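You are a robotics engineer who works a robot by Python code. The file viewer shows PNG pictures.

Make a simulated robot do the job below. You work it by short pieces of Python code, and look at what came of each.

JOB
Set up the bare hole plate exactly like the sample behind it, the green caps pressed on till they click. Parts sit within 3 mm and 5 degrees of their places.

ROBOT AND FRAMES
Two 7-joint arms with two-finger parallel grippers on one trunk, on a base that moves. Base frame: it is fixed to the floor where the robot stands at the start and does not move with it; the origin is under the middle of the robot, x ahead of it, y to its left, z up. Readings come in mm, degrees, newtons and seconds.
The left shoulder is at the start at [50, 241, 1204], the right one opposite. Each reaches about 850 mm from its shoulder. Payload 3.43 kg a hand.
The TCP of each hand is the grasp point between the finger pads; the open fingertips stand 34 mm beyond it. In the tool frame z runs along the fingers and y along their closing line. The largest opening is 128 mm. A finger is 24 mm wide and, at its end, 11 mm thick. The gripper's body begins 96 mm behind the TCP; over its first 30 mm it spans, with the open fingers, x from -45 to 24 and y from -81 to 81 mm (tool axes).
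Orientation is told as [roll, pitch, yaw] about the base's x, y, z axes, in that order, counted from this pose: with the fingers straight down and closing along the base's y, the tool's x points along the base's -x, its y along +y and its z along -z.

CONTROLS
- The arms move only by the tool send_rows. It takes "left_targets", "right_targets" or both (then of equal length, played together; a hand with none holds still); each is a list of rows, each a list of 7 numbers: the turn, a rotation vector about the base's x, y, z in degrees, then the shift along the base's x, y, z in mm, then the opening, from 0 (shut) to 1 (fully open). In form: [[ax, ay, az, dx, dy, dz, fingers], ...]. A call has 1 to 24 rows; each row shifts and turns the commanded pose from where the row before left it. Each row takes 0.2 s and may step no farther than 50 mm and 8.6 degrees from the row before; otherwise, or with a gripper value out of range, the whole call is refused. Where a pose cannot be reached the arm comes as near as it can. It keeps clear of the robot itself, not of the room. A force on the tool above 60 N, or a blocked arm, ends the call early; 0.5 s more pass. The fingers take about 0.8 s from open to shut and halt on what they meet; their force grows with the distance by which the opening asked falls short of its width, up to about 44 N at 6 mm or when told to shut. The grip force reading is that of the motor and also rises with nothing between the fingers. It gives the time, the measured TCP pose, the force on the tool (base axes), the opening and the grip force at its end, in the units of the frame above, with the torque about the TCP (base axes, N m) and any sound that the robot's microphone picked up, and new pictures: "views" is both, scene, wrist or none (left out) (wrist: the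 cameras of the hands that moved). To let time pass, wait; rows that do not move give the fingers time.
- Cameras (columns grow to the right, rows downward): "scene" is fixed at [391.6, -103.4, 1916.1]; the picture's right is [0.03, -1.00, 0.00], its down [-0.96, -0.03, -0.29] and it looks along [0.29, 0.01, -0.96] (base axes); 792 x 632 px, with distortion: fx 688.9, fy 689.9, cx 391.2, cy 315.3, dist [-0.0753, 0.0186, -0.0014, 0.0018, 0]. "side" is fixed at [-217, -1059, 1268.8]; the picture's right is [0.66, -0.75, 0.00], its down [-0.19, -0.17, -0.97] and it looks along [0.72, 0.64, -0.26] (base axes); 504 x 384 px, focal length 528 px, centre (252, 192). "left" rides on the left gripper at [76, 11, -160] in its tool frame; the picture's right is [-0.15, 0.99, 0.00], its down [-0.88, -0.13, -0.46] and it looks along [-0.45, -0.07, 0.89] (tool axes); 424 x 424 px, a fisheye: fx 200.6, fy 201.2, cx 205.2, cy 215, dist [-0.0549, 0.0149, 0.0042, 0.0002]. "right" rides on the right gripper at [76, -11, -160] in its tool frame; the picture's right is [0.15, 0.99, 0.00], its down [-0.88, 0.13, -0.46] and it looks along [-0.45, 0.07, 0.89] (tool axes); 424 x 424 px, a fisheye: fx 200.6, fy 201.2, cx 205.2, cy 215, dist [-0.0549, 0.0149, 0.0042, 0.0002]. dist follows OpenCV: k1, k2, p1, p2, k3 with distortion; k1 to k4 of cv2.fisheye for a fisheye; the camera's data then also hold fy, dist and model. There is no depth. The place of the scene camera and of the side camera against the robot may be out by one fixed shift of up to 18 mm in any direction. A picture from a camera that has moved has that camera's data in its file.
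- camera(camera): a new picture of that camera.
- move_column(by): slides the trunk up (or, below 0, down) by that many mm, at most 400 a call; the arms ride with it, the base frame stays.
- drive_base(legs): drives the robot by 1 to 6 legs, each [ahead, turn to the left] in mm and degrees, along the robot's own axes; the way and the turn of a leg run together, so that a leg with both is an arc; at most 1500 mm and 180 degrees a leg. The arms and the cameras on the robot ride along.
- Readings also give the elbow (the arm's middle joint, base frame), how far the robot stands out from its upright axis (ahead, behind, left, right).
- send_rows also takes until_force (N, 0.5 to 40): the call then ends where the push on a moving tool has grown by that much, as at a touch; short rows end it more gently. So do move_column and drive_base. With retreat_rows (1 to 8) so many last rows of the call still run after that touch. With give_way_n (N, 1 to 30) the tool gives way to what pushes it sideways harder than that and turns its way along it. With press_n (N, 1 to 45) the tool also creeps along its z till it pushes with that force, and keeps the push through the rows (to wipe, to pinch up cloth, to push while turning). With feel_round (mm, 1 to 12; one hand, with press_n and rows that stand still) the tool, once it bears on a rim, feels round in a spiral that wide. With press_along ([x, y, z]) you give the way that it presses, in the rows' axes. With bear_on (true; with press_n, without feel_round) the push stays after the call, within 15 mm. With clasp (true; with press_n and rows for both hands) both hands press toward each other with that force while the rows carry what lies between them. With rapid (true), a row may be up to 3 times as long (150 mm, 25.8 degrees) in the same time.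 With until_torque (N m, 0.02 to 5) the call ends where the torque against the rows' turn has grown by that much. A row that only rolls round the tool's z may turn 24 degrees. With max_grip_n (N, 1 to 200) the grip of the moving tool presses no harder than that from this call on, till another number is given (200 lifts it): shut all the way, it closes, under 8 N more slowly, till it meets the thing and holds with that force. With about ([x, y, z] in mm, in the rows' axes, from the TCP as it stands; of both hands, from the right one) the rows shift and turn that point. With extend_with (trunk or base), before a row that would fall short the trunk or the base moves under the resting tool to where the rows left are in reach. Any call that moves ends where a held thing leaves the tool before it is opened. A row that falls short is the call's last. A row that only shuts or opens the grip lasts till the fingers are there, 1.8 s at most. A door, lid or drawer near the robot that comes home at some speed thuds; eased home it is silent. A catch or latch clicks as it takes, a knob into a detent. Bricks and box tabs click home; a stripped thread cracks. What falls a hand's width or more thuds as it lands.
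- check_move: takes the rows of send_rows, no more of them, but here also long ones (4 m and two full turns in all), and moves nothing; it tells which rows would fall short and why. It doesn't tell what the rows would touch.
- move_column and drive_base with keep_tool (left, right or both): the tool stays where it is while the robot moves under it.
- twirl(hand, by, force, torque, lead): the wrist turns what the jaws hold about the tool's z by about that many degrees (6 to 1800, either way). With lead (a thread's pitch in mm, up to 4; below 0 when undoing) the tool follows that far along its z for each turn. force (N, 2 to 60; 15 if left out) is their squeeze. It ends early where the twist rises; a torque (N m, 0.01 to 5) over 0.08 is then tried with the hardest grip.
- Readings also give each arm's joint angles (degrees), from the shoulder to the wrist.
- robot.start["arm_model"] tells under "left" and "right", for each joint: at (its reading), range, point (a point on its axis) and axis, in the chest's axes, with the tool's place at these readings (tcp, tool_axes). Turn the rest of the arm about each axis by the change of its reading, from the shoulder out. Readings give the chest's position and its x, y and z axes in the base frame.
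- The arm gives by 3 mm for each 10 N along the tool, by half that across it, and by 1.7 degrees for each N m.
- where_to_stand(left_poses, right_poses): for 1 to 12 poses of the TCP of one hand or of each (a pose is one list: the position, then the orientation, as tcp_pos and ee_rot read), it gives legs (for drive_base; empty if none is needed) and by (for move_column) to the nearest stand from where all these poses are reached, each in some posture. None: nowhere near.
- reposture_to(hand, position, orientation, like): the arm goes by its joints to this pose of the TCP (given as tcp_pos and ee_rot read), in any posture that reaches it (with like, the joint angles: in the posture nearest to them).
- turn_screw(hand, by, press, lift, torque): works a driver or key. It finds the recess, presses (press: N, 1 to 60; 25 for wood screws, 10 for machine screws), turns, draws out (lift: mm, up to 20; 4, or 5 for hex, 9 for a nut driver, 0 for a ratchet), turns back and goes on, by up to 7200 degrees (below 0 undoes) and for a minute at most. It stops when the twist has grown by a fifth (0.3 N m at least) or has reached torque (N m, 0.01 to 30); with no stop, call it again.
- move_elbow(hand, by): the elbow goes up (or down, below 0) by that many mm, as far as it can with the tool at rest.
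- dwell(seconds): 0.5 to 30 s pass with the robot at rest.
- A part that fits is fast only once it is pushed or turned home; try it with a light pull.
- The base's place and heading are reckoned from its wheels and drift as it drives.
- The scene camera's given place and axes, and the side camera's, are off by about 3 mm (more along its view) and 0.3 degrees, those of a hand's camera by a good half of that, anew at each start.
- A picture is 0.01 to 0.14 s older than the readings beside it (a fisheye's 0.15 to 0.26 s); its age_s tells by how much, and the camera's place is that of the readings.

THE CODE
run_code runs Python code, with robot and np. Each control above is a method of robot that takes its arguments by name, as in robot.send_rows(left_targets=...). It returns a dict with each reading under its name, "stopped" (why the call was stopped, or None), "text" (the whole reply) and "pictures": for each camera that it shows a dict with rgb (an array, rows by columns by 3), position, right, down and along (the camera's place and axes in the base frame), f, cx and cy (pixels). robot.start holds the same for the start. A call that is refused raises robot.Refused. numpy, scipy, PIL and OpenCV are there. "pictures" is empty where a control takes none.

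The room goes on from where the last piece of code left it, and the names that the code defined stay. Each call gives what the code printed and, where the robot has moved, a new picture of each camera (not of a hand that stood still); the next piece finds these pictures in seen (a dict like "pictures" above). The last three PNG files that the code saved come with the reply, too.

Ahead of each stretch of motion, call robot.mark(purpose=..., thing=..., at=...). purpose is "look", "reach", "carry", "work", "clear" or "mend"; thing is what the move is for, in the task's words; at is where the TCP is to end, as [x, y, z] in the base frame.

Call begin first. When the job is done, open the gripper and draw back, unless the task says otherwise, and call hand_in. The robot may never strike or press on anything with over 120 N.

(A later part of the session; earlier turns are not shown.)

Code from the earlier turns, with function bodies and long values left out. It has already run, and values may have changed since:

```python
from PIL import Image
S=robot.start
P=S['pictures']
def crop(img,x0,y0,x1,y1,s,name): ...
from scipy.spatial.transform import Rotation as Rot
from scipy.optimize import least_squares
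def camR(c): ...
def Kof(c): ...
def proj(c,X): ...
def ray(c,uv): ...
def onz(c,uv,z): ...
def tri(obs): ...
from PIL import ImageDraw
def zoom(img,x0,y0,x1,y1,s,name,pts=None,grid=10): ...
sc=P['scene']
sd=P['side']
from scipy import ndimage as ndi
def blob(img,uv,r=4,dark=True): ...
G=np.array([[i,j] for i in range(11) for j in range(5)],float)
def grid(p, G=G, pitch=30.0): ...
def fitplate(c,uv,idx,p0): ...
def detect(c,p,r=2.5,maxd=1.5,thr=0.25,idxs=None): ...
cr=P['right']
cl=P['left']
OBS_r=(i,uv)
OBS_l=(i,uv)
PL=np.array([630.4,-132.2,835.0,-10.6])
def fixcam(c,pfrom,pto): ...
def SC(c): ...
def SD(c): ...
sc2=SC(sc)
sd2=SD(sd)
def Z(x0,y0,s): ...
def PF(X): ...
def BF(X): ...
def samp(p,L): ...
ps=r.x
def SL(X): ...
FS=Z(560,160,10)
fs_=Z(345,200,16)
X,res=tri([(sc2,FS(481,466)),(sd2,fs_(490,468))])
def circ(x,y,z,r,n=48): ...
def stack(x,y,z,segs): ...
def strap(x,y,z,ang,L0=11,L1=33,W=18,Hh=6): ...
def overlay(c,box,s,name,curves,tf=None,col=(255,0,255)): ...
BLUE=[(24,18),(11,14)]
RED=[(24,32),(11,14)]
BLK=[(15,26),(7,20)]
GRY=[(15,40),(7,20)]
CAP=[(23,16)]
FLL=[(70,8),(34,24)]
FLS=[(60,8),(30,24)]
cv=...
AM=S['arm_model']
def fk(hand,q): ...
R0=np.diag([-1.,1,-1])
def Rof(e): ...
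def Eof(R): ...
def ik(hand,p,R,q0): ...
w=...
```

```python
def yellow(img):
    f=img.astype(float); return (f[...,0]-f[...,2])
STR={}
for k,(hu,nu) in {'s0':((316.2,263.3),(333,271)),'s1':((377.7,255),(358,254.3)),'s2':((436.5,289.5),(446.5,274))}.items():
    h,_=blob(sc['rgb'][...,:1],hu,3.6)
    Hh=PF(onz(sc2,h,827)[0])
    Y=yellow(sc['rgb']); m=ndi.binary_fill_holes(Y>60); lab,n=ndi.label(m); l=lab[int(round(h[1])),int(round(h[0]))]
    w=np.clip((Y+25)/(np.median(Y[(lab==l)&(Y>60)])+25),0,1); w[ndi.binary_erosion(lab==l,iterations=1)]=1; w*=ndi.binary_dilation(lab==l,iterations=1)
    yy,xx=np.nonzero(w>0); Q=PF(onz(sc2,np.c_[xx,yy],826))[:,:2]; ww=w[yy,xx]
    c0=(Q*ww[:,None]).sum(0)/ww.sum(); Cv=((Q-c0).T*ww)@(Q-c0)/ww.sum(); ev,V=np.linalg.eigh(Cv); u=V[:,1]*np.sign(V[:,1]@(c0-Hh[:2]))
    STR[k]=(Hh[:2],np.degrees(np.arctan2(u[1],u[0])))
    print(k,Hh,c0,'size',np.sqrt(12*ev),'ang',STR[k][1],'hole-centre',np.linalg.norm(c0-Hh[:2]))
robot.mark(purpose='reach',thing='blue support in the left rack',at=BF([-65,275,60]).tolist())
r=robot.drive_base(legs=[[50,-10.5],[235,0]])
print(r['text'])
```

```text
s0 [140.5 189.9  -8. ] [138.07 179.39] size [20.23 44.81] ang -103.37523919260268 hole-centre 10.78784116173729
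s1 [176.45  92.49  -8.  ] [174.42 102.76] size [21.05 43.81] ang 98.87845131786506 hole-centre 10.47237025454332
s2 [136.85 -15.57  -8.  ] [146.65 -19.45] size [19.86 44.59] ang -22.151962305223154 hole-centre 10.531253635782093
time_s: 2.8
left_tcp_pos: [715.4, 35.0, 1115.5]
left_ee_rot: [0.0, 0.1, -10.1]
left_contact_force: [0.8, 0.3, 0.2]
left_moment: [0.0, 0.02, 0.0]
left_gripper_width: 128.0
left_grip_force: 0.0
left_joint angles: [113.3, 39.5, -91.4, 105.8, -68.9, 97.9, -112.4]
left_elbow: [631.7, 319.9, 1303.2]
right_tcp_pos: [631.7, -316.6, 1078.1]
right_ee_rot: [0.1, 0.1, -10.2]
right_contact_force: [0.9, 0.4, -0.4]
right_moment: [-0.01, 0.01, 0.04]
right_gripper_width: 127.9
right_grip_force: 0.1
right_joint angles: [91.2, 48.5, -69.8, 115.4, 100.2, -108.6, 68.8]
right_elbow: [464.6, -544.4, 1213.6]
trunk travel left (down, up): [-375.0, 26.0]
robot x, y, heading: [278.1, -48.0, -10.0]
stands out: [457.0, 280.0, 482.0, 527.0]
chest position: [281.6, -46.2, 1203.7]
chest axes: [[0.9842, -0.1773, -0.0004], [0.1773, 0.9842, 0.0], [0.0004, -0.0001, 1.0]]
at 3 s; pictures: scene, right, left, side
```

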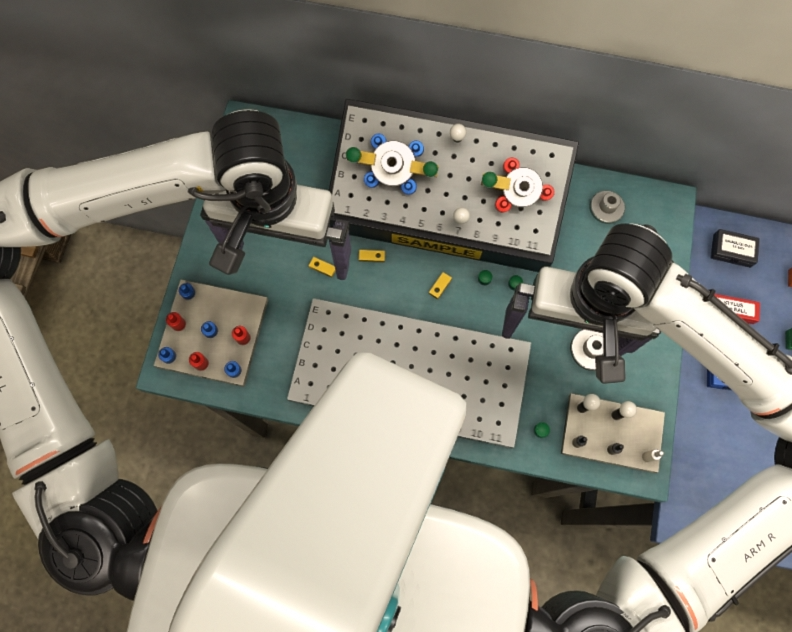

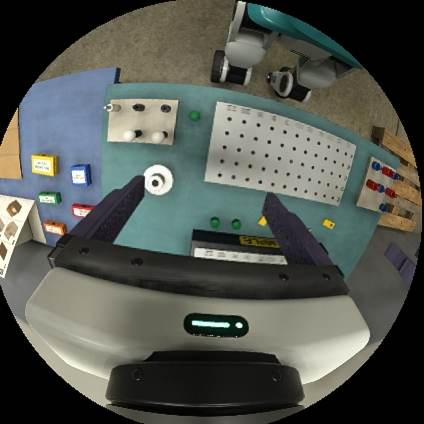

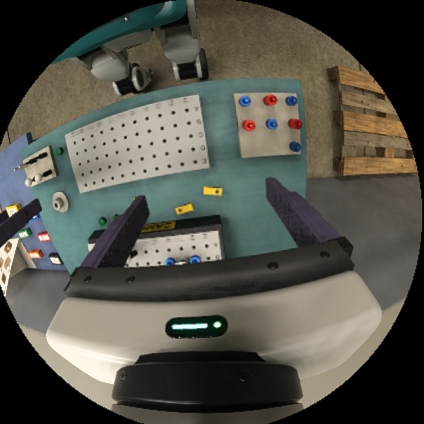

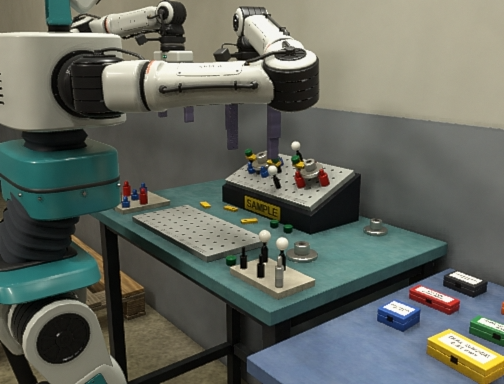

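```python
LAST=r
def findplate(c,p0,r=2.5,search=8):
    # coarse shift search, then fit
    g=ndi.gaussian_filter(c['rgb'].astype(float).mean(2),1.0); g=g-ndi.gaussian_filter(g,3)
    best=None
    for dx in np.arange(-search,search+.1,1.):
        for dy in np.arange(-search,search+.1,1.):
            p=np.array(p0)+[dx,dy,0,0]; q=proj(c,grid(p))
            v=np.clip(ndi.map_coordinates(g,[q[:,1],q[:,0]],order=1),-40,10).sum()
            if best is None or v<best[0]: best=(v,p)
    p=best[1]
    for it in range(3):
        i,uv=detect(c,p,r,maxd=2.0 if it==0 else 1.0); p,e=fitplate(c,uv,i,p)
    return p,e,i,uv
W1={}
for h in('left','right'):
    c=seen[h]; p,e,i,uv=findplate(c,PL); print(h,p,e,len(i)); W1[h]=(c,i,uv)
    # camera in tool
    Rt=Rof(r[h+'_ee_rot']); print(Rt.T@(c['position']-np.array(r[h+'_tcp_pos'])), Rt.T@c['along'])
print(type(r['left_tcp_pos']),r['left_tcp_pos'],r['left_ee_rot'])
for k in range(3):
    c=robot.camera(camera='left'); print(c.keys() if k==0 else '',c.get('left_tcp_pos'),c['pictures']['left']['position'],c['pictures']['left']['along']*100, np.abs(c['pictures']['left']['rgb'].astype(int)-seen['left']['rgb']).mean(),c.get('time_s'))
zoom(seen['left']['rgb'],40,70,320,230,5,'a.png',grid=20)
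```

```text
left [ 636.66 -128.95  833.88  -10.38] 0.06689698623307586 55
[  76.31   11.14 -159.97] [-0.45 -0.07  0.89]
right [ 635.06 -128.41  835.09  -10.26] 0.09796164230280857 55
[  77.72   -9.79 -159.68] [-0.45  0.07  0.89]
<class 'list'> [715.4, 35.0, 1115.5] [0.0, 0.1, -10.1]
dict_keys(['stopped', 'text', 'taken', 'pictures']) None [ 642.5   59.3 1275.6] [ 43.16 -14.53 -89.03] 4.028865551204462 None
 None [ 642.5   59.3 1275.6] [ 43.16 -14.53 -89.03] 2.931067921561647 None
 None [ 642.5   59.3 1275.6] [ 43.16 -14.53 -89.03] 0.7323873412839682 None
at 3 s; pictures: a.png
```

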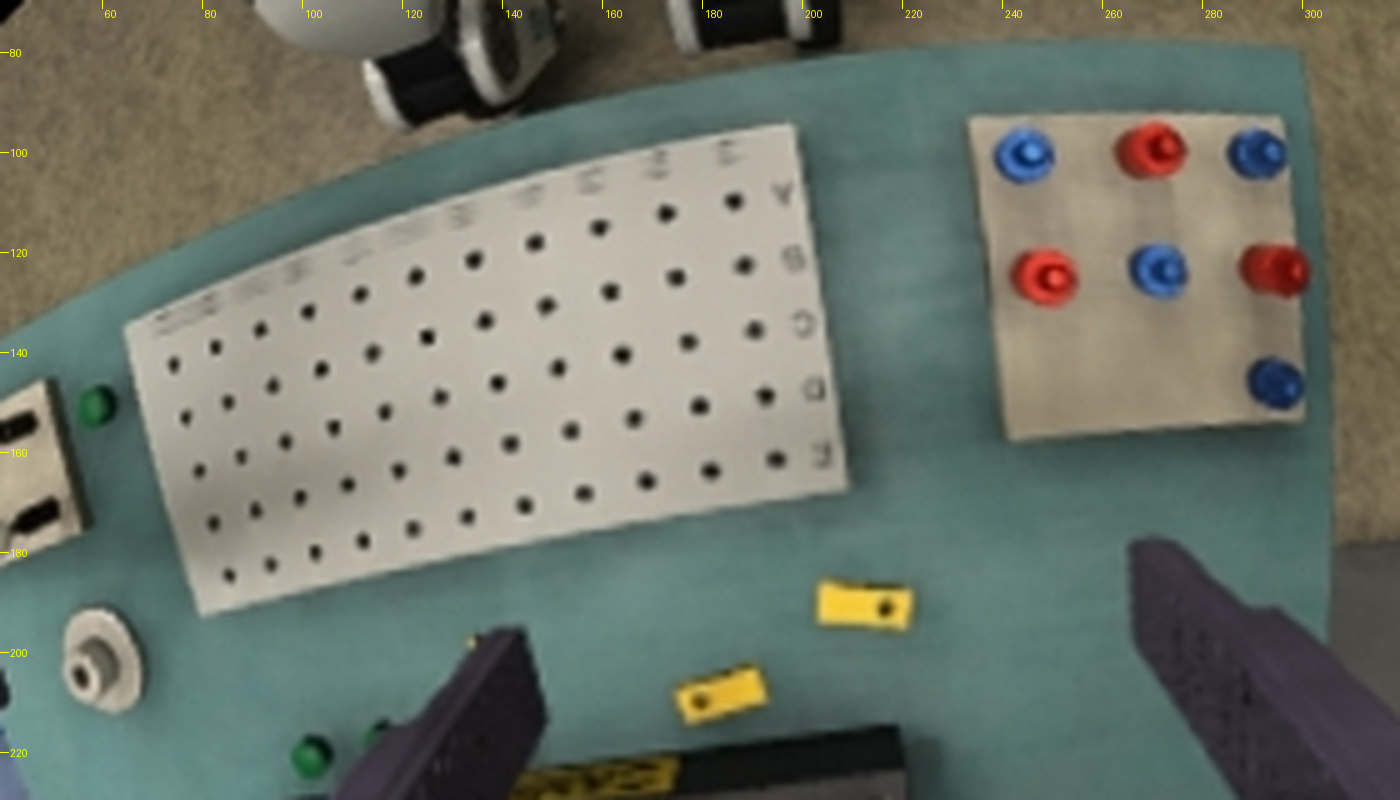

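```python
def nomcam(h):
    s=1 if h=='left' else -1
    pos=np.array([76.,11*s,-160])
    # axes from the start pictures (tool at zero orientation), averaged with nominal structure
    az=np.arctan2(0.1455*s,0.9894); 
    right=np.array([-np.sin(az),np.cos(az),0]); tilt=np.arccos(0.8898)
    hz=np.array([-np.cos(az),-np.sin(az),0])
    along=hz*np.sin(tilt)+np.array([0,0,1])*np.cos(tilt); down=np.cross(along,right)
    c={k:P[h][k] for k in('f','fy','cx','cy','dist','model')}
    c.update(position=pos,right=right,down=down,along=along); return c
NC={h:nomcam(h) for h in('left','right')}
for h in NC: print(h,NC[h]['right'],NC[h]['down'],NC[h]['along'])
def fing(w):
    out=[]
    for s in(1,-1):
        y=s*w/2
        out+=[np.array([[12,y,-40],[12,y,34],[-12,y,34],[-12,y,-40]]),np.array([[12,y,34],[12,y+11*s,34],[12,y+11*s,0]])]
    return out
def dens(q,n=10): return np.concatenate([np.linspace(q[i],q[i+1],n) for i in range(len(q)-1)])
for h,nm in(('left','a.png'),('right','b.png')):
    c=dict(NC[h]); c['rgb']=seen[h]['rgb']
    overlay(c,(100,160,320,250),6.5,nm,[dens(q) for q in fing(128)],lambda x:x)
x=robot.check_move(left_targets=[[0,0,0,0,0,0,1]]); print(x)
```

```text
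left [-0.15  0.99  0.  ] [-0.88 -0.13 -0.46] [-0.45 -0.07  0.89]
right [0.15 0.99 0.  ] [-0.88  0.13 -0.46] [-0.45  0.07  0.89]
{'stopped': None, 'text': 'every row is in reach', 'every row is in reach': '', 'pictures': {}}
at 3 s; pictures: scene, side, a.png, b.png
```

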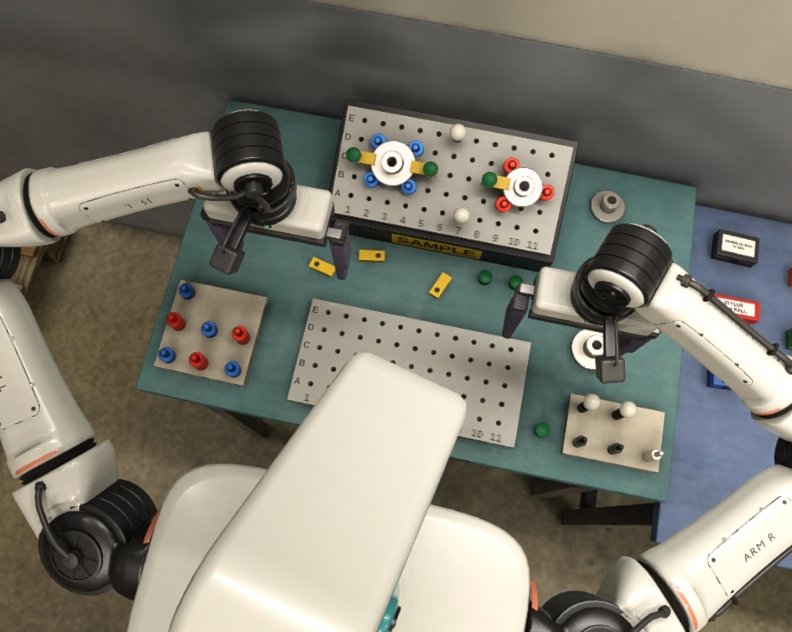

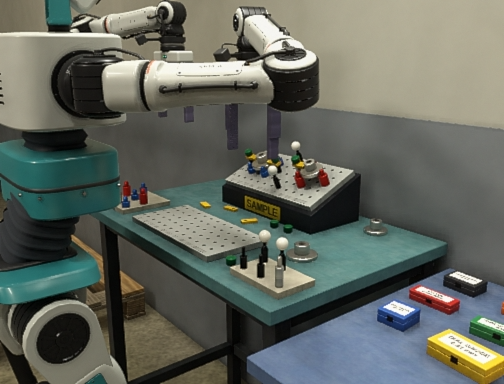

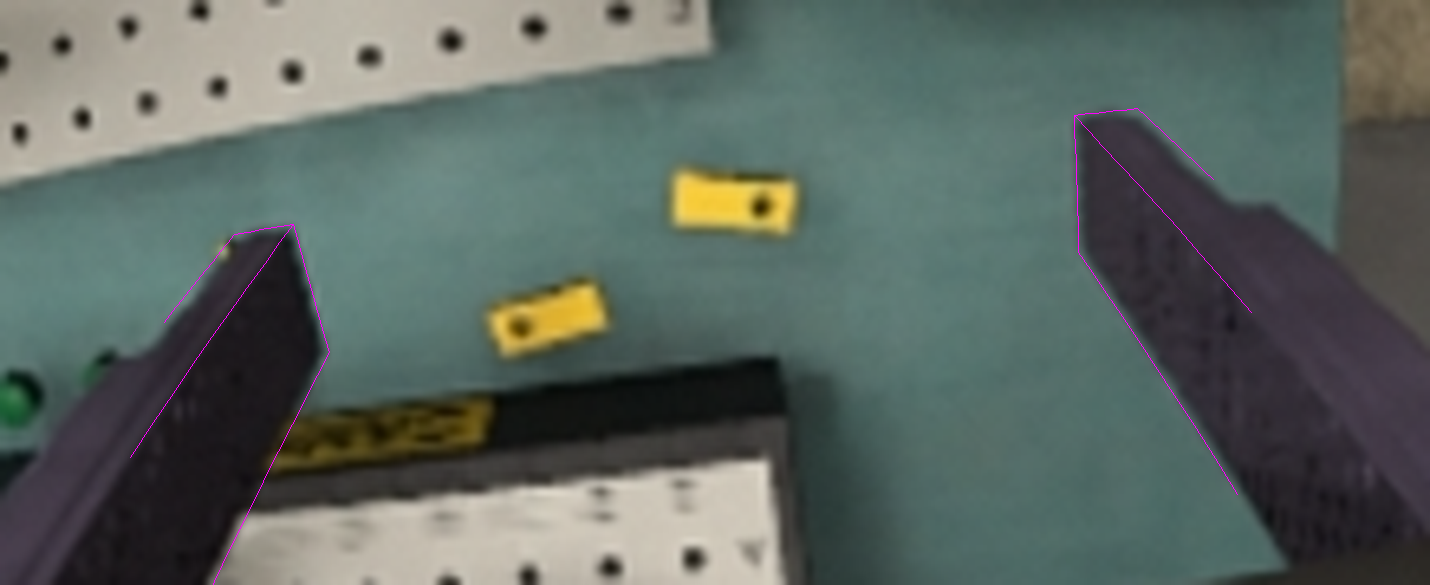

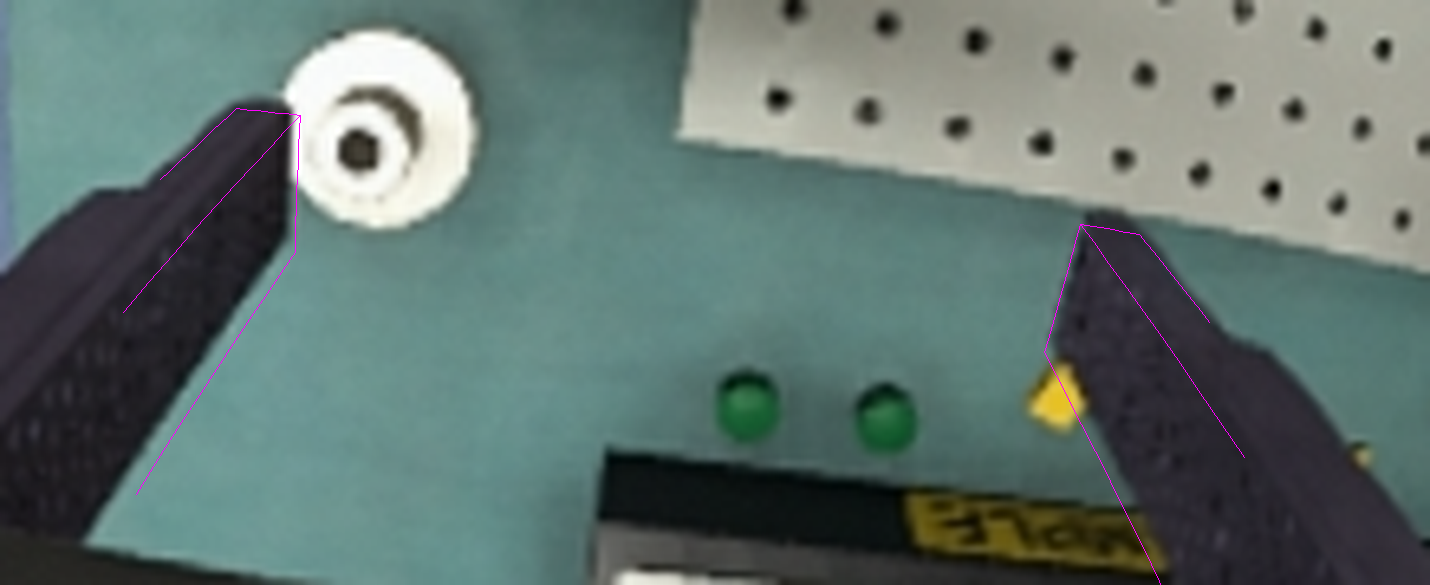

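```python
def movecam(c,d):
    # d: translation (3) and rotvec in degrees (3), in the frame the camera is given in
    o=dict(c); R=Rot.from_rotvec(np.radians(d[3:6])).as_matrix(); o['position']=c['position']+d[:3]
    for k in('right','down','along'): o[k]=R@c[k]
    return o
def samp_img(img,pts):
    return np.stack([ndi.map_coordinates(img[...,k].astype(float),[pts[...,1],pts[...,0]],order=1,mode='nearest') for k in range(3)],-1)
def edge_along(img,p,n,L=4.0):
    t=np.arange(-L,L+.01,.25); v=samp_img(img,p+t[:,None]*n)
    a=v[:4].mean(0); b=v[-4:].mean(0); d=b-a; con=np.linalg.norm(d)
    if con<25: return None
    s=(v-a)@d/con**2
    if np.abs(s[:6]).max()>0.2 or np.abs(s[-6:]-1).max()>0.2: return None
    k=np.nonzero((s[:-1]<0.5)&(s[1:]>=0.5))[0]
    if len(k)!=1: return None
    k=k[0]; return t[k]+0.25*(0.5-s[k])/(s[k+1]-s[k])
def finger_edges(w):
    E=[]
    for s in(1,-1):
        y=s*w/2
        for z in np.arange(-35,30,4.): E.append(([-12,y,z],[0,0,1],[-1,-s,0]))
        for x in np.arange(-8,8.1,2.): E.append(([x,y,34],[1,0,0],[0,-s,1]))
        for yy in np.arange(2.5,6.1,1.): E.append(([12,y+s*yy,34],[0,1,0],[1,0,1]))
    return E
def meas_edges(c,img,E,L=4.):
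    out=[]
    for X,t,o in E:
        X=np.array(X,float); p=proj(c,X)[0]; tt=proj(c,X+np.array(t)*.5)[0]-p; tt/=np.linalg.norm(tt); n=np.array([tt[1],-tt[0]])
        if n@(proj(c,X+np.array(o)*.5)[0]-p)<0: n=-n
        e=edge_along(img,p,n,L)
        if e is not None: out.append((X,p+e*n,n))
    return out
def pnp(c,pts,uv):
    r=least_squares(lambda d:(proj(movecam(c,d),pts)-uv).ravel(),np.zeros(6),loss='soft_l1',f_scale=0.2); return r.x,np.sqrt(np.mean(r.fun**2))
for h in NC:
    c,i,uv=W1[h]; d,e=pnp(c,grid([636,-128.7,834.5,-10.3],G[i]),uv); print(h,'pnp',d,e)
d,e=pnp(cl,grid(PL,G[OBS_l[0]]),OBS_l[1]); print('l0',d,e)
d,e=pnp(cr,grid(PL,G[OBS_r[0]]),OBS_r[1]); print('r0',d,e)
DC={}
for h in NC:
    d=np.zeros(7)
    if h=='right': d[:3]=[-2,0,1]
    for it in range(3):
        c=movecam(NC[h],d); M=meas_edges(c,seen[h]['rgb'],finger_edges(128),3.5)+meas_edges(c,P[h]['rgb'],finger_edges(128),3.5)
        X=np.array([m[0] for m in M]);U=np.array([m[1] for m in M]);N=np.array([m[2] for m in M])
        f=lambda d:np.r_[(((proj(movecam(NC[h],d),X)-U)*N).sum(1)+d[6])/0.2,d[:3]/1.5,d[3:6]/0.15,d[6]/0.15]
        rr=least_squares(f,d,loss='soft_l1'); d=rr.x
    print(h,len(M),d,np.std(rr.fun[:len(M)])*.2); DC[h]=d
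    c=movecam(NC[h],d); print('tip px',proj(c,[0,0,34]),proj(NC[h],[0,0,34])); c['rgb']=seen[h]['rgb']
    overlay(c,(100,160,320,250),6.5,'a.png' if h=='left' else 'b.png',[dens(q) for q in fing(128)],lambda x:x)
```

```text
left pnp [-0.59 -0.27  1.02  0.07  0.04  0.08] 0.06628801457497271
right pnp [-1.41  2.32  0.95 -0.38 -0.27 -0.09] 0.0792515470517646
l0 [-3.61 -0.18  2.95  0.07 -0.01  0.26] 0.06502746371515017
r0 [ 0.57  2.79  0.37 -0.27  0.03 -0.21] 0.09050585311032144
left 101 [-0.32 -0.36 -0.58 -0.14  0.05  0.02 -0.6 ] 0.25078540931377885
tip px [[205.25 195.22]] [[205.37 195.5 ]]
right 104 [-2.58  1.42  1.55  0.13 -0.17  0.22 -0.26] 0.34427088654625526
tip px [[204.81 193.05]] [[205.03 195.5 ]]
at 3 s; pictures: a.png, b.png
```

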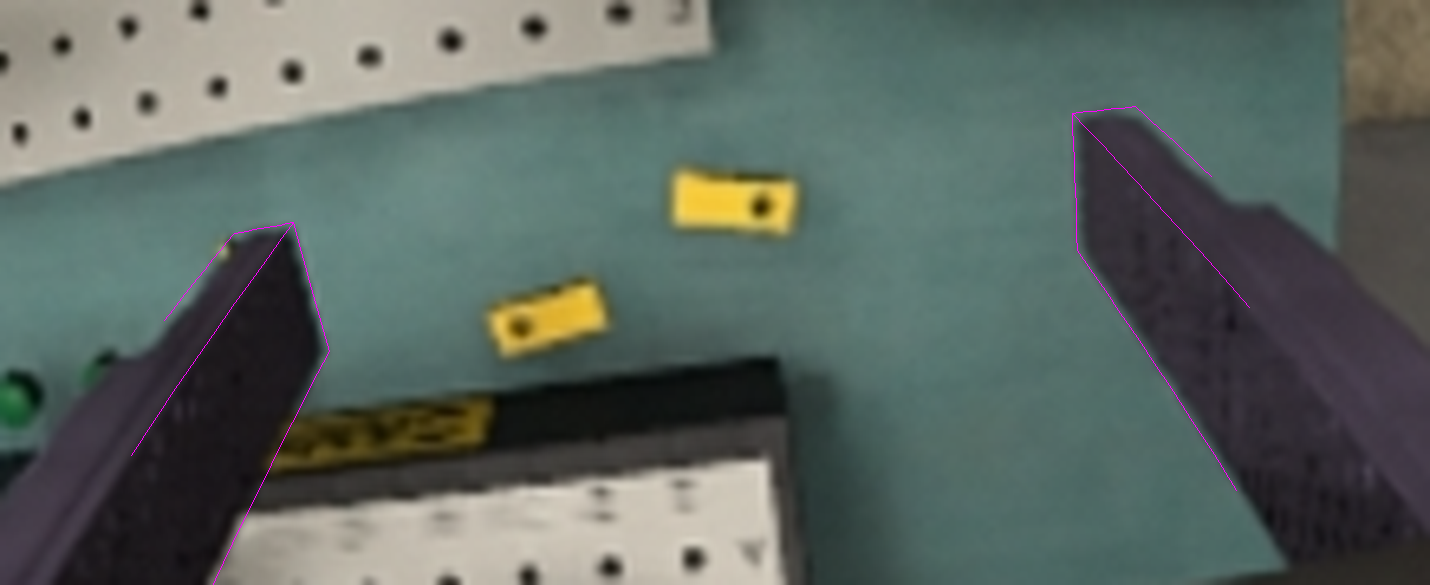

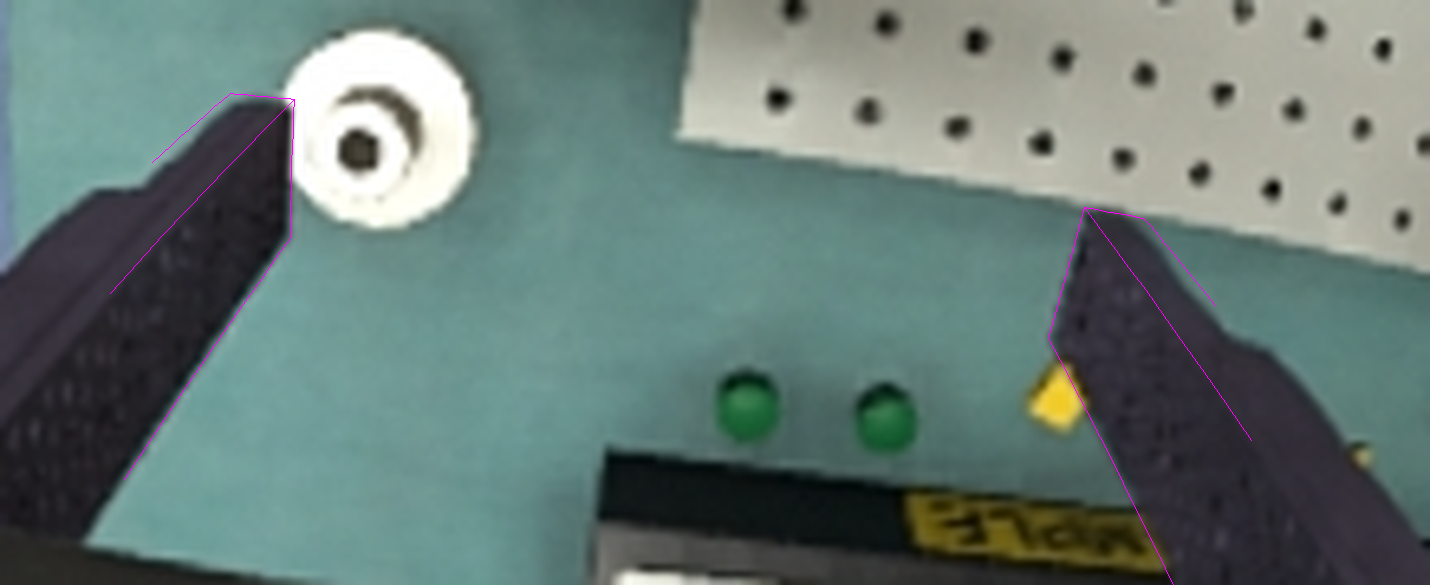

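```python
PL=np.array([636.,-128.7,834.5,-10.3])
MC={h:movecam(NC[h],DC[h]) for h in NC}
def RPL(): return Rot.from_euler('z',PL[3],degrees=True).as_matrix()
def Rpf(yaw=0,pitch=0): return Rot.from_euler('z',yaw,degrees=True).as_matrix()@Rot.from_euler('y',-pitch,degrees=True).as_matrix()@R0
def reading(h,r=None):
    r=r or LAST; return PF(np.array(r[h+'_tcp_pos'])), RPL().T@Rof(r[h+'_ee_rot'])
def camat(h,p,R,rgb=None):
    m=MC[h]; c=dict(m); c['position']=p+R@m['position']
    for k in('right','down','along'): c[k]=R@m[k]
    c['rgb']=rgb; return c
HP=np.c_[(G[:,1]-2)*30,-(G[:,0]-5)*30,np.zeros(55)]
def hole(n): return np.array([('ABCDE'.index(n[0])-2)*30.,-(int(n[1:])-6)*30.,0])
USED=set()
def holes_in(c,maxd):
    img=c['rgb']; pr=proj(c,HP); idx=[];uv=[]
    for i,q in enumerate(pr):
        if i in USED or not(12<q[0]<412 and 12<q[1]<412): continue
        e=proj(c,circ(HP[i,0],HP[i,1],0,4.2,12)); r=np.linalg.norm(e-q,axis=1).max()+1.6
        b,m=blob(img,q,r)
        if b is None or m<0.3 or np.linalg.norm(b-q)>maxd: continue
        t=np.linspace(0,6.283,20,endpoint=False); ring=samp_img(img,b+(r+0.8)*np.c_[np.cos(t),np.sin(t)])
        g=ring.mean(1)
        if g.min()<70 or g.std()>0.07*g.mean() or (ring.max(1)-ring.min(1)).max()>0.28*g.mean(): continue
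        idx.append(i);uv.append(b)
    return np.array(idx,int),np.array(uv)
def shot(h): return robot.camera(camera=h)['pictures'][h]
LOG=[]
def locate(h,pic=None,verbose=True):
    pic=pic or shot(h); img=pic['rgb']; p0,R0_=reading(h)
    g=ndi.gaussian_filter(img.astype(float).mean(2),1.2); g=g-ndi.gaussian_filter(g,4); best=None
    for dx in np.arange(-4,4.1,1.):
        for dy in np.arange(-4,4.1,1.):
            q=proj(camat(h,p0+[dx,dy,0],R0_),HP); v=np.clip(ndi.map_coordinates(g,[q[:,1],q[:,0]],order=1),-50,10).sum()
            if best is None or v<best[0]: best=(v,dx,dy)
    d=np.array([best[1],best[2],0,0,0,0.])
    mk=lambda d:(p0+d[:3],Rot.from_rotvec(np.radians(d[3:])).as_matrix()@R0_)
    for it in range(3):
        i,uv=holes_in(camat(h,*mk(d),img),2.5 if it==0 else 1.0)
        if len(i)<5: print('few holes',len(i)); return p0,R0_,camat(h,p0,R0_,img)
        rr=least_squares(lambda d:np.r_[(proj(camat(h,*mk(d)),HP[i])-uv).ravel()/0.1,d[:3]/3,d[3:]/0.25],d,loss='soft_l1'); d=rr.x
    p,R=mk(d); LOG.append((h,p0,R0_,pic,i,uv,p,R))
    if verbose: print(h,'vision tcp',p,'rot',Eof(R),'| minus reading',d,'holes',len(i),'rms %.2f'%(np.std(rr.fun[:2*len(i)])*.1))
    return p,R,camat(h,p,R,img)
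OPEN={'left':1.,'right':1.}
def smooth_path(W,rad):
    W=[np.array(w,float) for w in W]; out=[W[0]]
    for i in range(1,len(W)-1):
        a,b,c=W[i-1],W[i],W[i+1]; la=np.linalg.norm(b-a); lc=np.linalg.norm(c-b)
        rd=rad[i-1] if hasattr(rad,'__len__') else rad
        ra=min(rd,la*(0.5 if i>1 else 0.7)); rc=min(rd,lc*(0.5 if i<len(W)-2 else 0.7))
        s=b+(a-b)/max(la,1e-9)*ra; e=b+(c-b)/max(lc,1e-9)*rc
        for t in np.linspace(0,1,12): out.append((1-t)**2*s+2*t*(1-t)*b+t*t*e)
    out.append(W[-1]); return np.array(out)
def sstep(x): x=np.clip(x,0,1); return x*x*(3-2*x)
def plan(h,p0,Ra,W,Rb=None,op=None,v=40,rad=30,rot=(0,1),opr=(0,1),n=None,nmin=3):
    Q=smooth_path([p0]+list(W),rad); s=np.r_[0,np.cumsum(np.linalg.norm(np.diff(Q,axis=0),axis=1))]; L=s[-1]
    Rb=Ra if Rb is None else Rb; rv=Rot.from_matrix(Rb@Ra.T).as_rotvec() if np.shape(Rb)==(3,3) else np.radians(Rb)
    o0=OPEN[h]; o1=o0 if op is None else op/128.
    N=n or max(nmin,int(np.ceil(L/v*1.5)))
    while True:
        t=np.arange(N+1)/N; u=sstep(t); pts=np.stack([np.interp(u*L,s,Q[:,k]) for k in range(3)],1)
        f=sstep((t-rot[0])/(rot[1]-rot[0]))
        if np.degrees(np.linalg.norm(rv))*np.diff(f).max()<=8.4 or n: break
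        N+=1
    oo=o0+(o1-o0)*np.clip((t-opr[0])/(opr[1]-opr[0]),0,1)
    M=RPL()
    return [list(M@np.degrees(rv)*(f[k+1]-f[k]))+list(M@(pts[k+1]-pts[k]))+[float(oo[k+1])] for k in range(N)]
def still(o,n=1): return [[0,0,0,0,0,0,o/128.]]*n
def send(rows,show=True,**kw):
    global LAST
    r=robot.send_rows(**{h+'_targets':[[float(x) for x in q] for q in v] for h,v in rows.items()},**kw); LAST=r
    for h,v in rows.items():
        OPEN[h]=v[-1][6]
        if show:
            p,R=reading(h); print(h,'t',r['time_s'],'tcp',p,'rot',Eof(R),'F',RPL().T@np.array(r[h+'_contact_force']),'w',r[h+'_gripper_width'],'g',r[h+'_grip_force'])
    ex={k:v for k,v in r.items() if not k.startswith(('left_','right_','chest','robot x','stands','trunk','text','pictures','time_s')) and v is not None}
    if ex: print('   ',ex)
    return r
def mark(pu,th,at): robot.mark(purpose=pu,thing=th,at=[round(float(x),1) for x in BF(at)])
pl,Rl,_=locate('left'); pr_,Rr,_=locate('right')
rl=plan('left',pl,Rl,[[-10,275,140],[-10,275,88]],Rpf(),38,rad=60,n=12)
rr_=plan('right',pr_,Rr,[[-65,-385,160],[-65,-385,115]],Rpf(),30,rad=60,n=12)
print(np.abs(np.array(rl)).max(0),np.abs(np.array(rr_)).max(0))
print(robot.check_move(left_targets=rl,right_targets=rr_)['text'])
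mark('reach','red support',[-10,275,88])
r=send({'left':rl,'right':rr_})
pl,Rl,cL=locate('left'); pr_,Rr,cR=locate('right')
RACKL={'b00':(-65,385,BLUE),'r01':(-65,330,RED),'b02':(-65,275,BLUE),'r10':(-10,385,RED),'b11':(-10,330,BLUE),'r12':(-10,275,RED),'b20':(45,385,BLUE)}
cv=sum([stack(x,y,-2,t) for x,y,t in RACKL.values()],[])+[circ(x,y,0,4.2) for x,y,z in HP]
overlay(cL,(80,100,320,250),6,'a.png',cv,lambda x:x)
print(r['left_joint angles'],r['right_joint angles'],r['chest position'])
```

```text
left vision tcp [ 48.04 175.09 281.48] rot [-0.07  0.11  0.16] | minus reading [-0.81 -0.17  0.48 -0.07  0.01 -0.04] holes 54 rms 0.07
right vision tcp [  24.21 -184.42  245.95] rot [-0.09 -0.08  0.17] | minus reading [-5.16  1.22  2.35 -0.19 -0.19  0.07] holes 54 rms 0.08
[ 0.01  0.01  0.02  6.15 17.03 23.2   0.94] [ 0.01  0.01  0.02 17.61 25.84 19.43  0.94]
every row is in reach
left t 5.5 tcp [ -8.78 275.37  87.1 ] rot [0.  0.1 0.1] F [ 0.21 -0.06 -0.1 ] w 38.2 g 0.1
right t 5.5 tcp [ -60.21 -384.56  113.7 ] rot [ 0.4  0.1 -0.2] F [ 0.13  0.94 -0.5 ] w 30.1 g 0.0
    {"left joints allow a turn about the tool's z of": [50.0, -290.0], "right joints allow a turn about the tool's z of": [130.0, -200.0]}
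left vision tcp [ -9.2  275.47  88.1 ] rot [-0.13 -0.04  0.18] | minus reading [-0.42  0.1   1.   -0.13 -0.14  0.08] holes 54 rms 0.07
right vision tcp [ -62.56 -384.59  114.46] rot [0.28 0.24 0.05] | minus reading [-2.35 -0.03  0.76 -0.12  0.14  0.25] holes 47 rms 0.09
[93.7, 64.0, -104.4, 126.9, -95.4, 80.2, -116.8] [76.3, 95.5, -81.8, 128.6, 88.0, -84.9, 33.4] [282.5, -45.0, 1205.8]
at 6 s; pictures: scene, right, left, side, a.png
```

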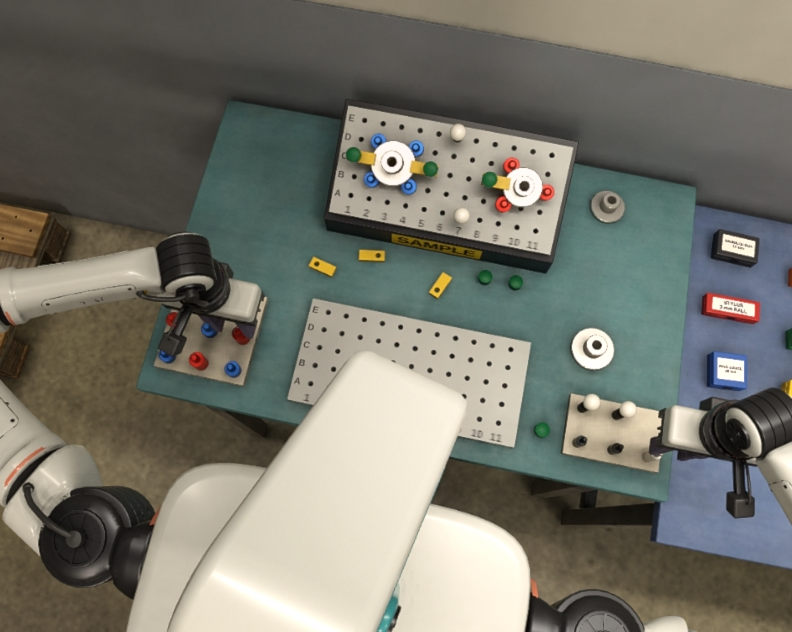

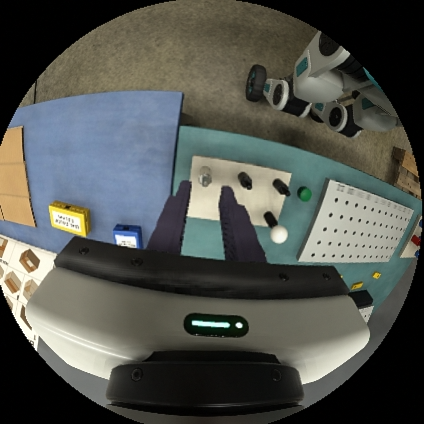

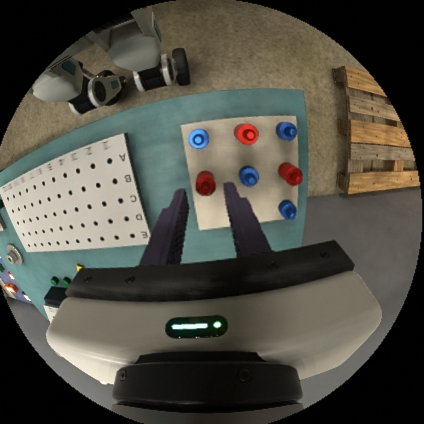

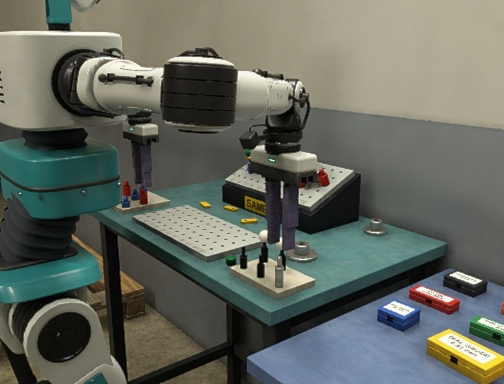

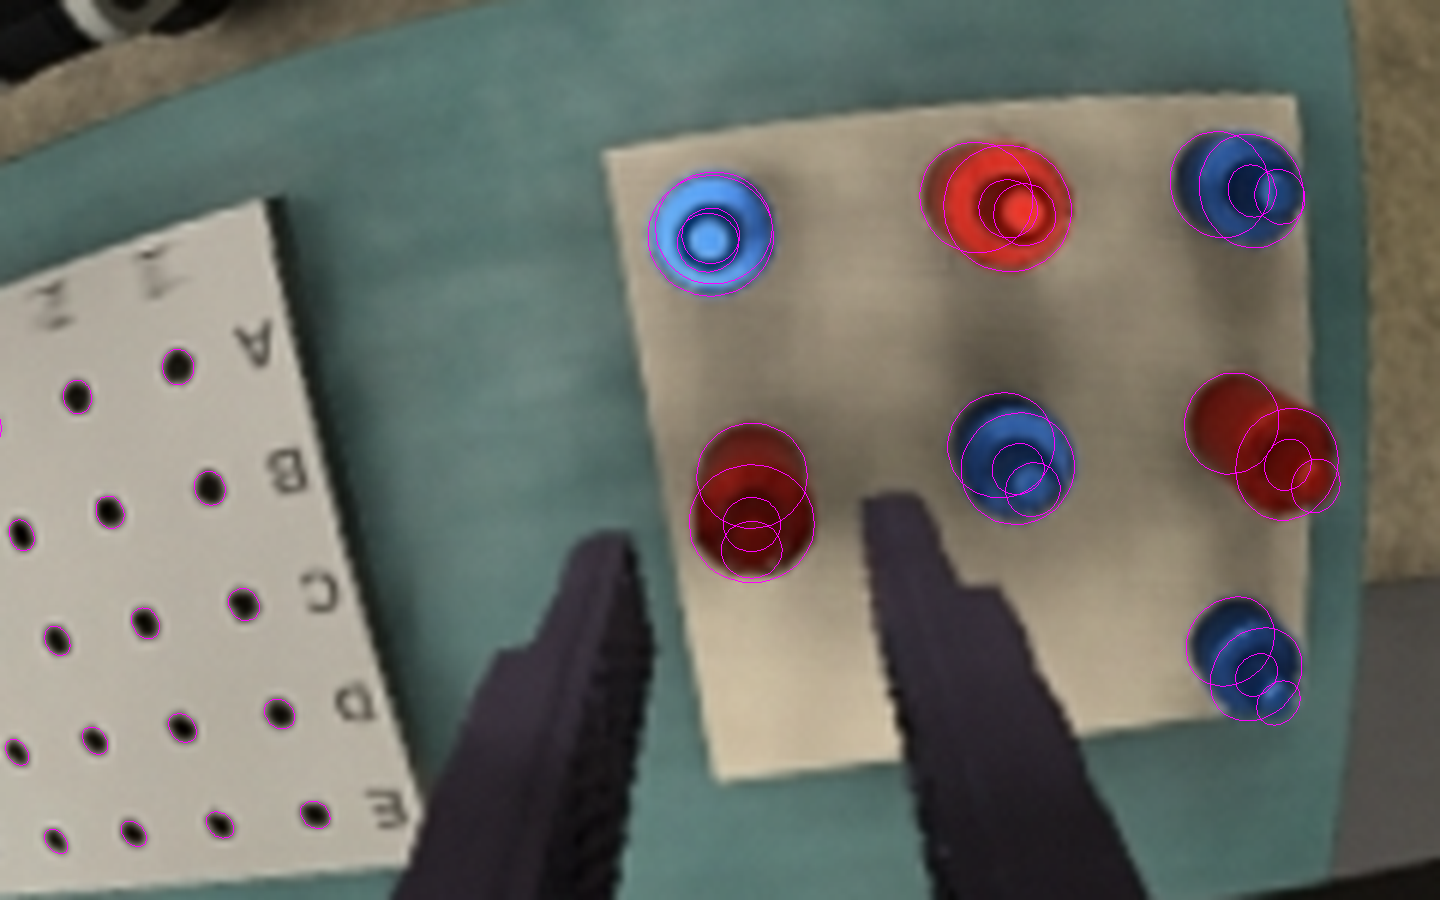

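```python
def descend_grip(h,p,R,tgt,Rt=None,v=25,nclose=1):
    W=[[tgt[0],tgt[1],p[2]-0.35*(p[2]-tgt[2])],tgt]
    rows=plan(h,p,R,W,Rt,v=v,rad=10)
    return rows
rows=descend_grip('left',pl,Rl,[-10,275,40],Rpf())
mark('reach','red support',[-10,275,40])
r=send({'left':rows+still(38)+still(0)})
p,R,c=locate('left')
print(r['text'])
overlay(c,(160,150,260,250),10,'a.png',stack(-10,275,-2,RED),lambda x:x)
```

```text
left t 7.0 tcp [ -8.78 275.37  39.4 ] rot [ 0.   0.  -0.4] F [ 0.16  0.23 -0.2 ] w 22.4 g 44.7
    {"left joints allow a turn about the tool's z of": [50.0, -290.0]}
left vision tcp [ -9.91 274.66  40.12] rot [-0.08  0.07 -0.37] | minus reading [-1.13 -0.71  0.72 -0.08  0.07  0.03] holes 45 rms 0.06
time_s: 7.0
left_tcp_pos: [676.6, 143.8, 873.9]
left_ee_rot: [0.0, 0.0, -10.7]
left_contact_force: [0.2, 0.2, -0.2]
left_mean force: [-0.24, 0.14, -0.13]
left_moment: [0.01, 0.01, 0.01]
left_gripper_width: 22.4
left_grip_force: 44.7
left_joint angles: [87.6, 62.3, -107.2, 124.7, -102.2, 74.9, -116.3]
left_elbow: [577.8, 414.6, 1191.9]
right_tcp_pos: [508.2, -496.0, 948.5]
right_ee_rot: [0.4, 0.1, -10.5]
right_contact_force: [-0.7, 0.2, 0.1]
right_mean force: [-0.05, 0.37, 0.33]
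right_moment: [0.01, -0.01, -0.02]
right_gripper_width: 30.1
right_grip_force: 0.1
right_joint angles: [76.4, 95.5, -81.8, 128.6, 88.0, -84.9, 33.5]
right_elbow: [223.2, -595.3, 1209.1]
left joints allow a turn about the tool's z of: [50.0, -290.0]
trunk travel left (down, up): [-375.0, 26.0]
robot x, y, heading: [278.6, -48.1, -10.0]
stands out: [399.0, 280.0, 572.0, 613.0]
chest position: [282.5, -45.0, 1205.8]
chest axes: [[0.9842, -0.1772, 0.0], [0.1772, 0.9842, -0.0001], [0.0, 0.0001, 1.0]]
at 7 s; pictures: scene, left, side, a.png
```

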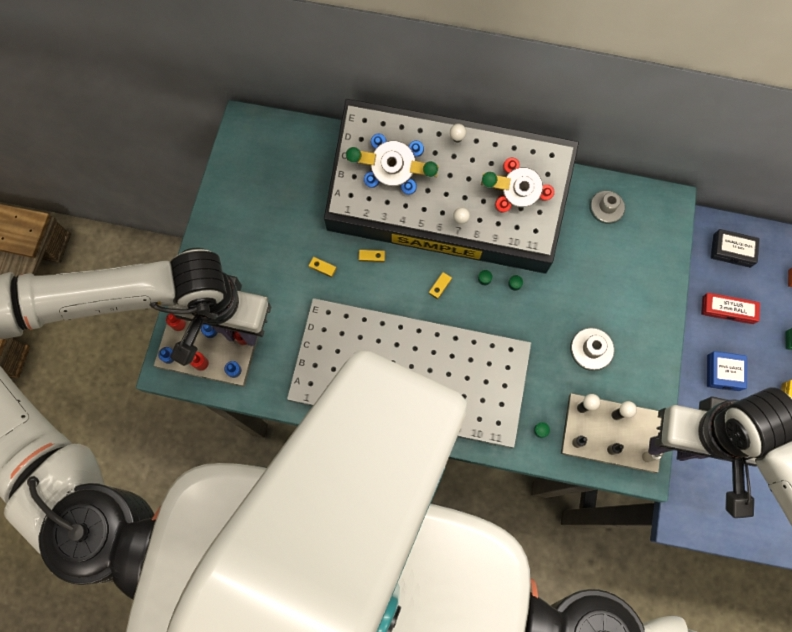

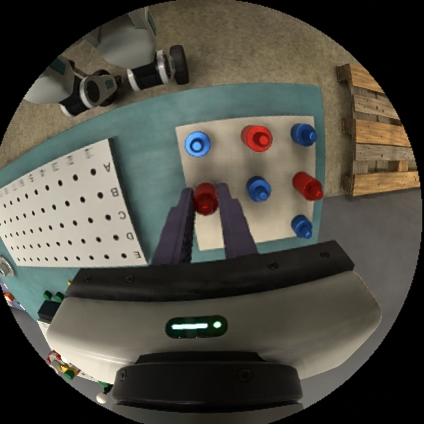

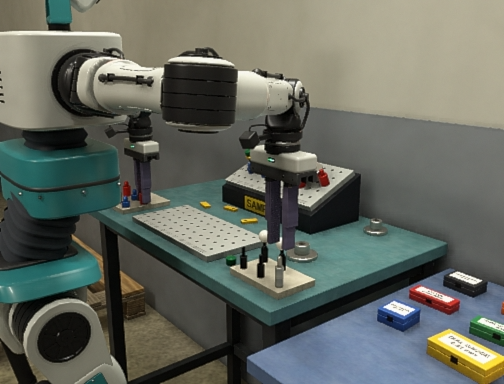

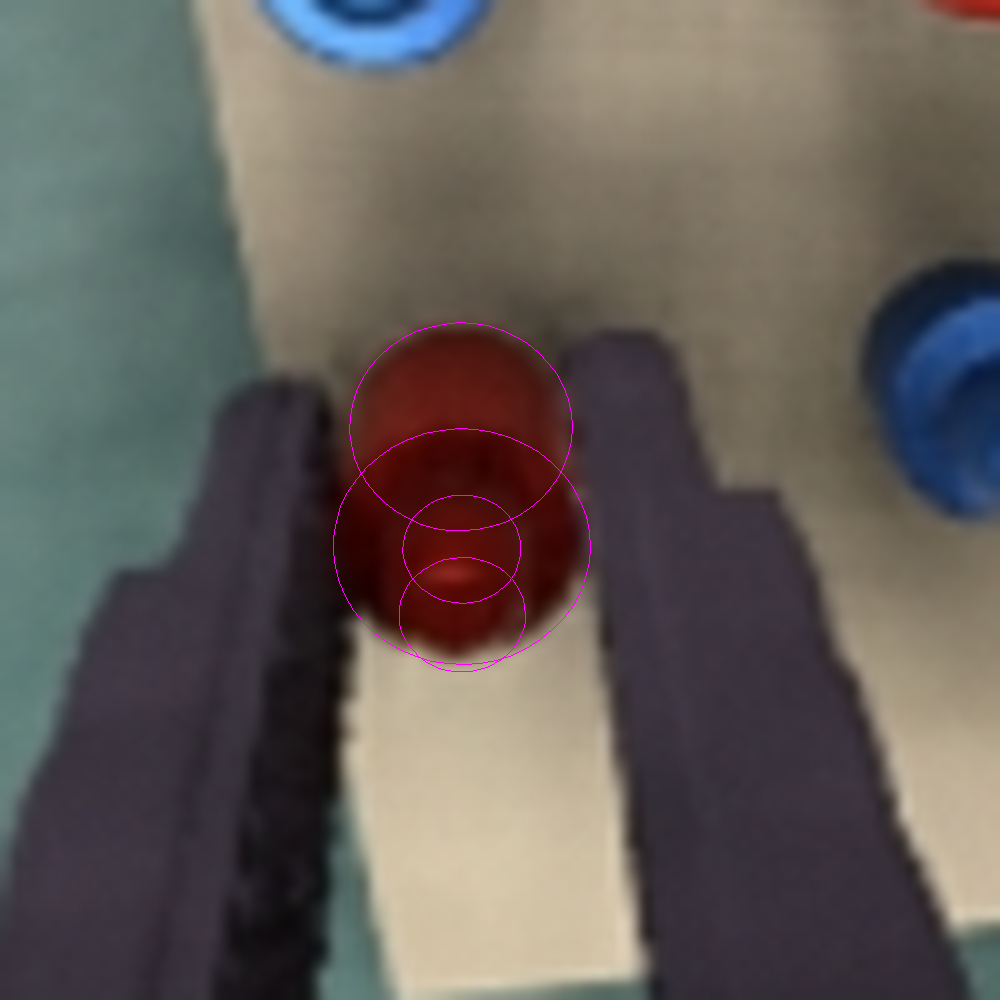

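```python
HELD={'left':np.r_[0,0,p[2]+2]}
HELD['left'][0]=(R.T@(np.array([-10,275,-2])-p))[0]
print(HELD)
tg=hole('C11')
mark('carry','red support',tg+[0,0,42])
rows=plan('left',p,R,[[p[0],p[1],92],[tg[0],tg[1],92],[tg[0],tg[1],59]],Rpf(),rad=[28,40],v=46)
print(len(rows))
r=send({'left':rows})
p,R,c=locate('left')
def toolcam(h,img): c=dict(MC[h]); c['rgb']=img; return c
def held_curves(o,segs): return [np.c_[q[:,0]+o[0],q[:,1]+o[1],o[2]-q[:,2]] for q in stack(0,0,0,segs)]
overlay(toolcam('left',c['rgb']),(160,150,260,250),10,'a.png',held_curves(HELD['left'],RED),lambda x:x)
s=shot('side'); zoom(s['rgb'],190,195,260,260,14,'b.png')
```

```text
{'left': array([ 0.04,  0.  , 42.12])}
16
left t 10.5 tcp [  -0.   -149.31   68.3 ] rot [ 0.1 -0.2  0.1] F [0.61 1.13 0.  ] w 22.4 g 43.3
    {'left hand out of reach, approached as far as the arm can': "row 15 (row 15: the arm would meet the robot's body; short by 6.0 mm and 0.0 degrees)", "left joints allow a turn about the tool's z of": [20.0, -260.0]}
left vision tcp [  -0.72 -150.52   69.28] rot [-0.06 -0.19  0.04] | minus reading [-0.71 -1.21  0.98 -0.16  0.01 -0.06] holes 37 rms 0.09
at 10 s; pictures: scene, left, side, a.png, b.png
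```

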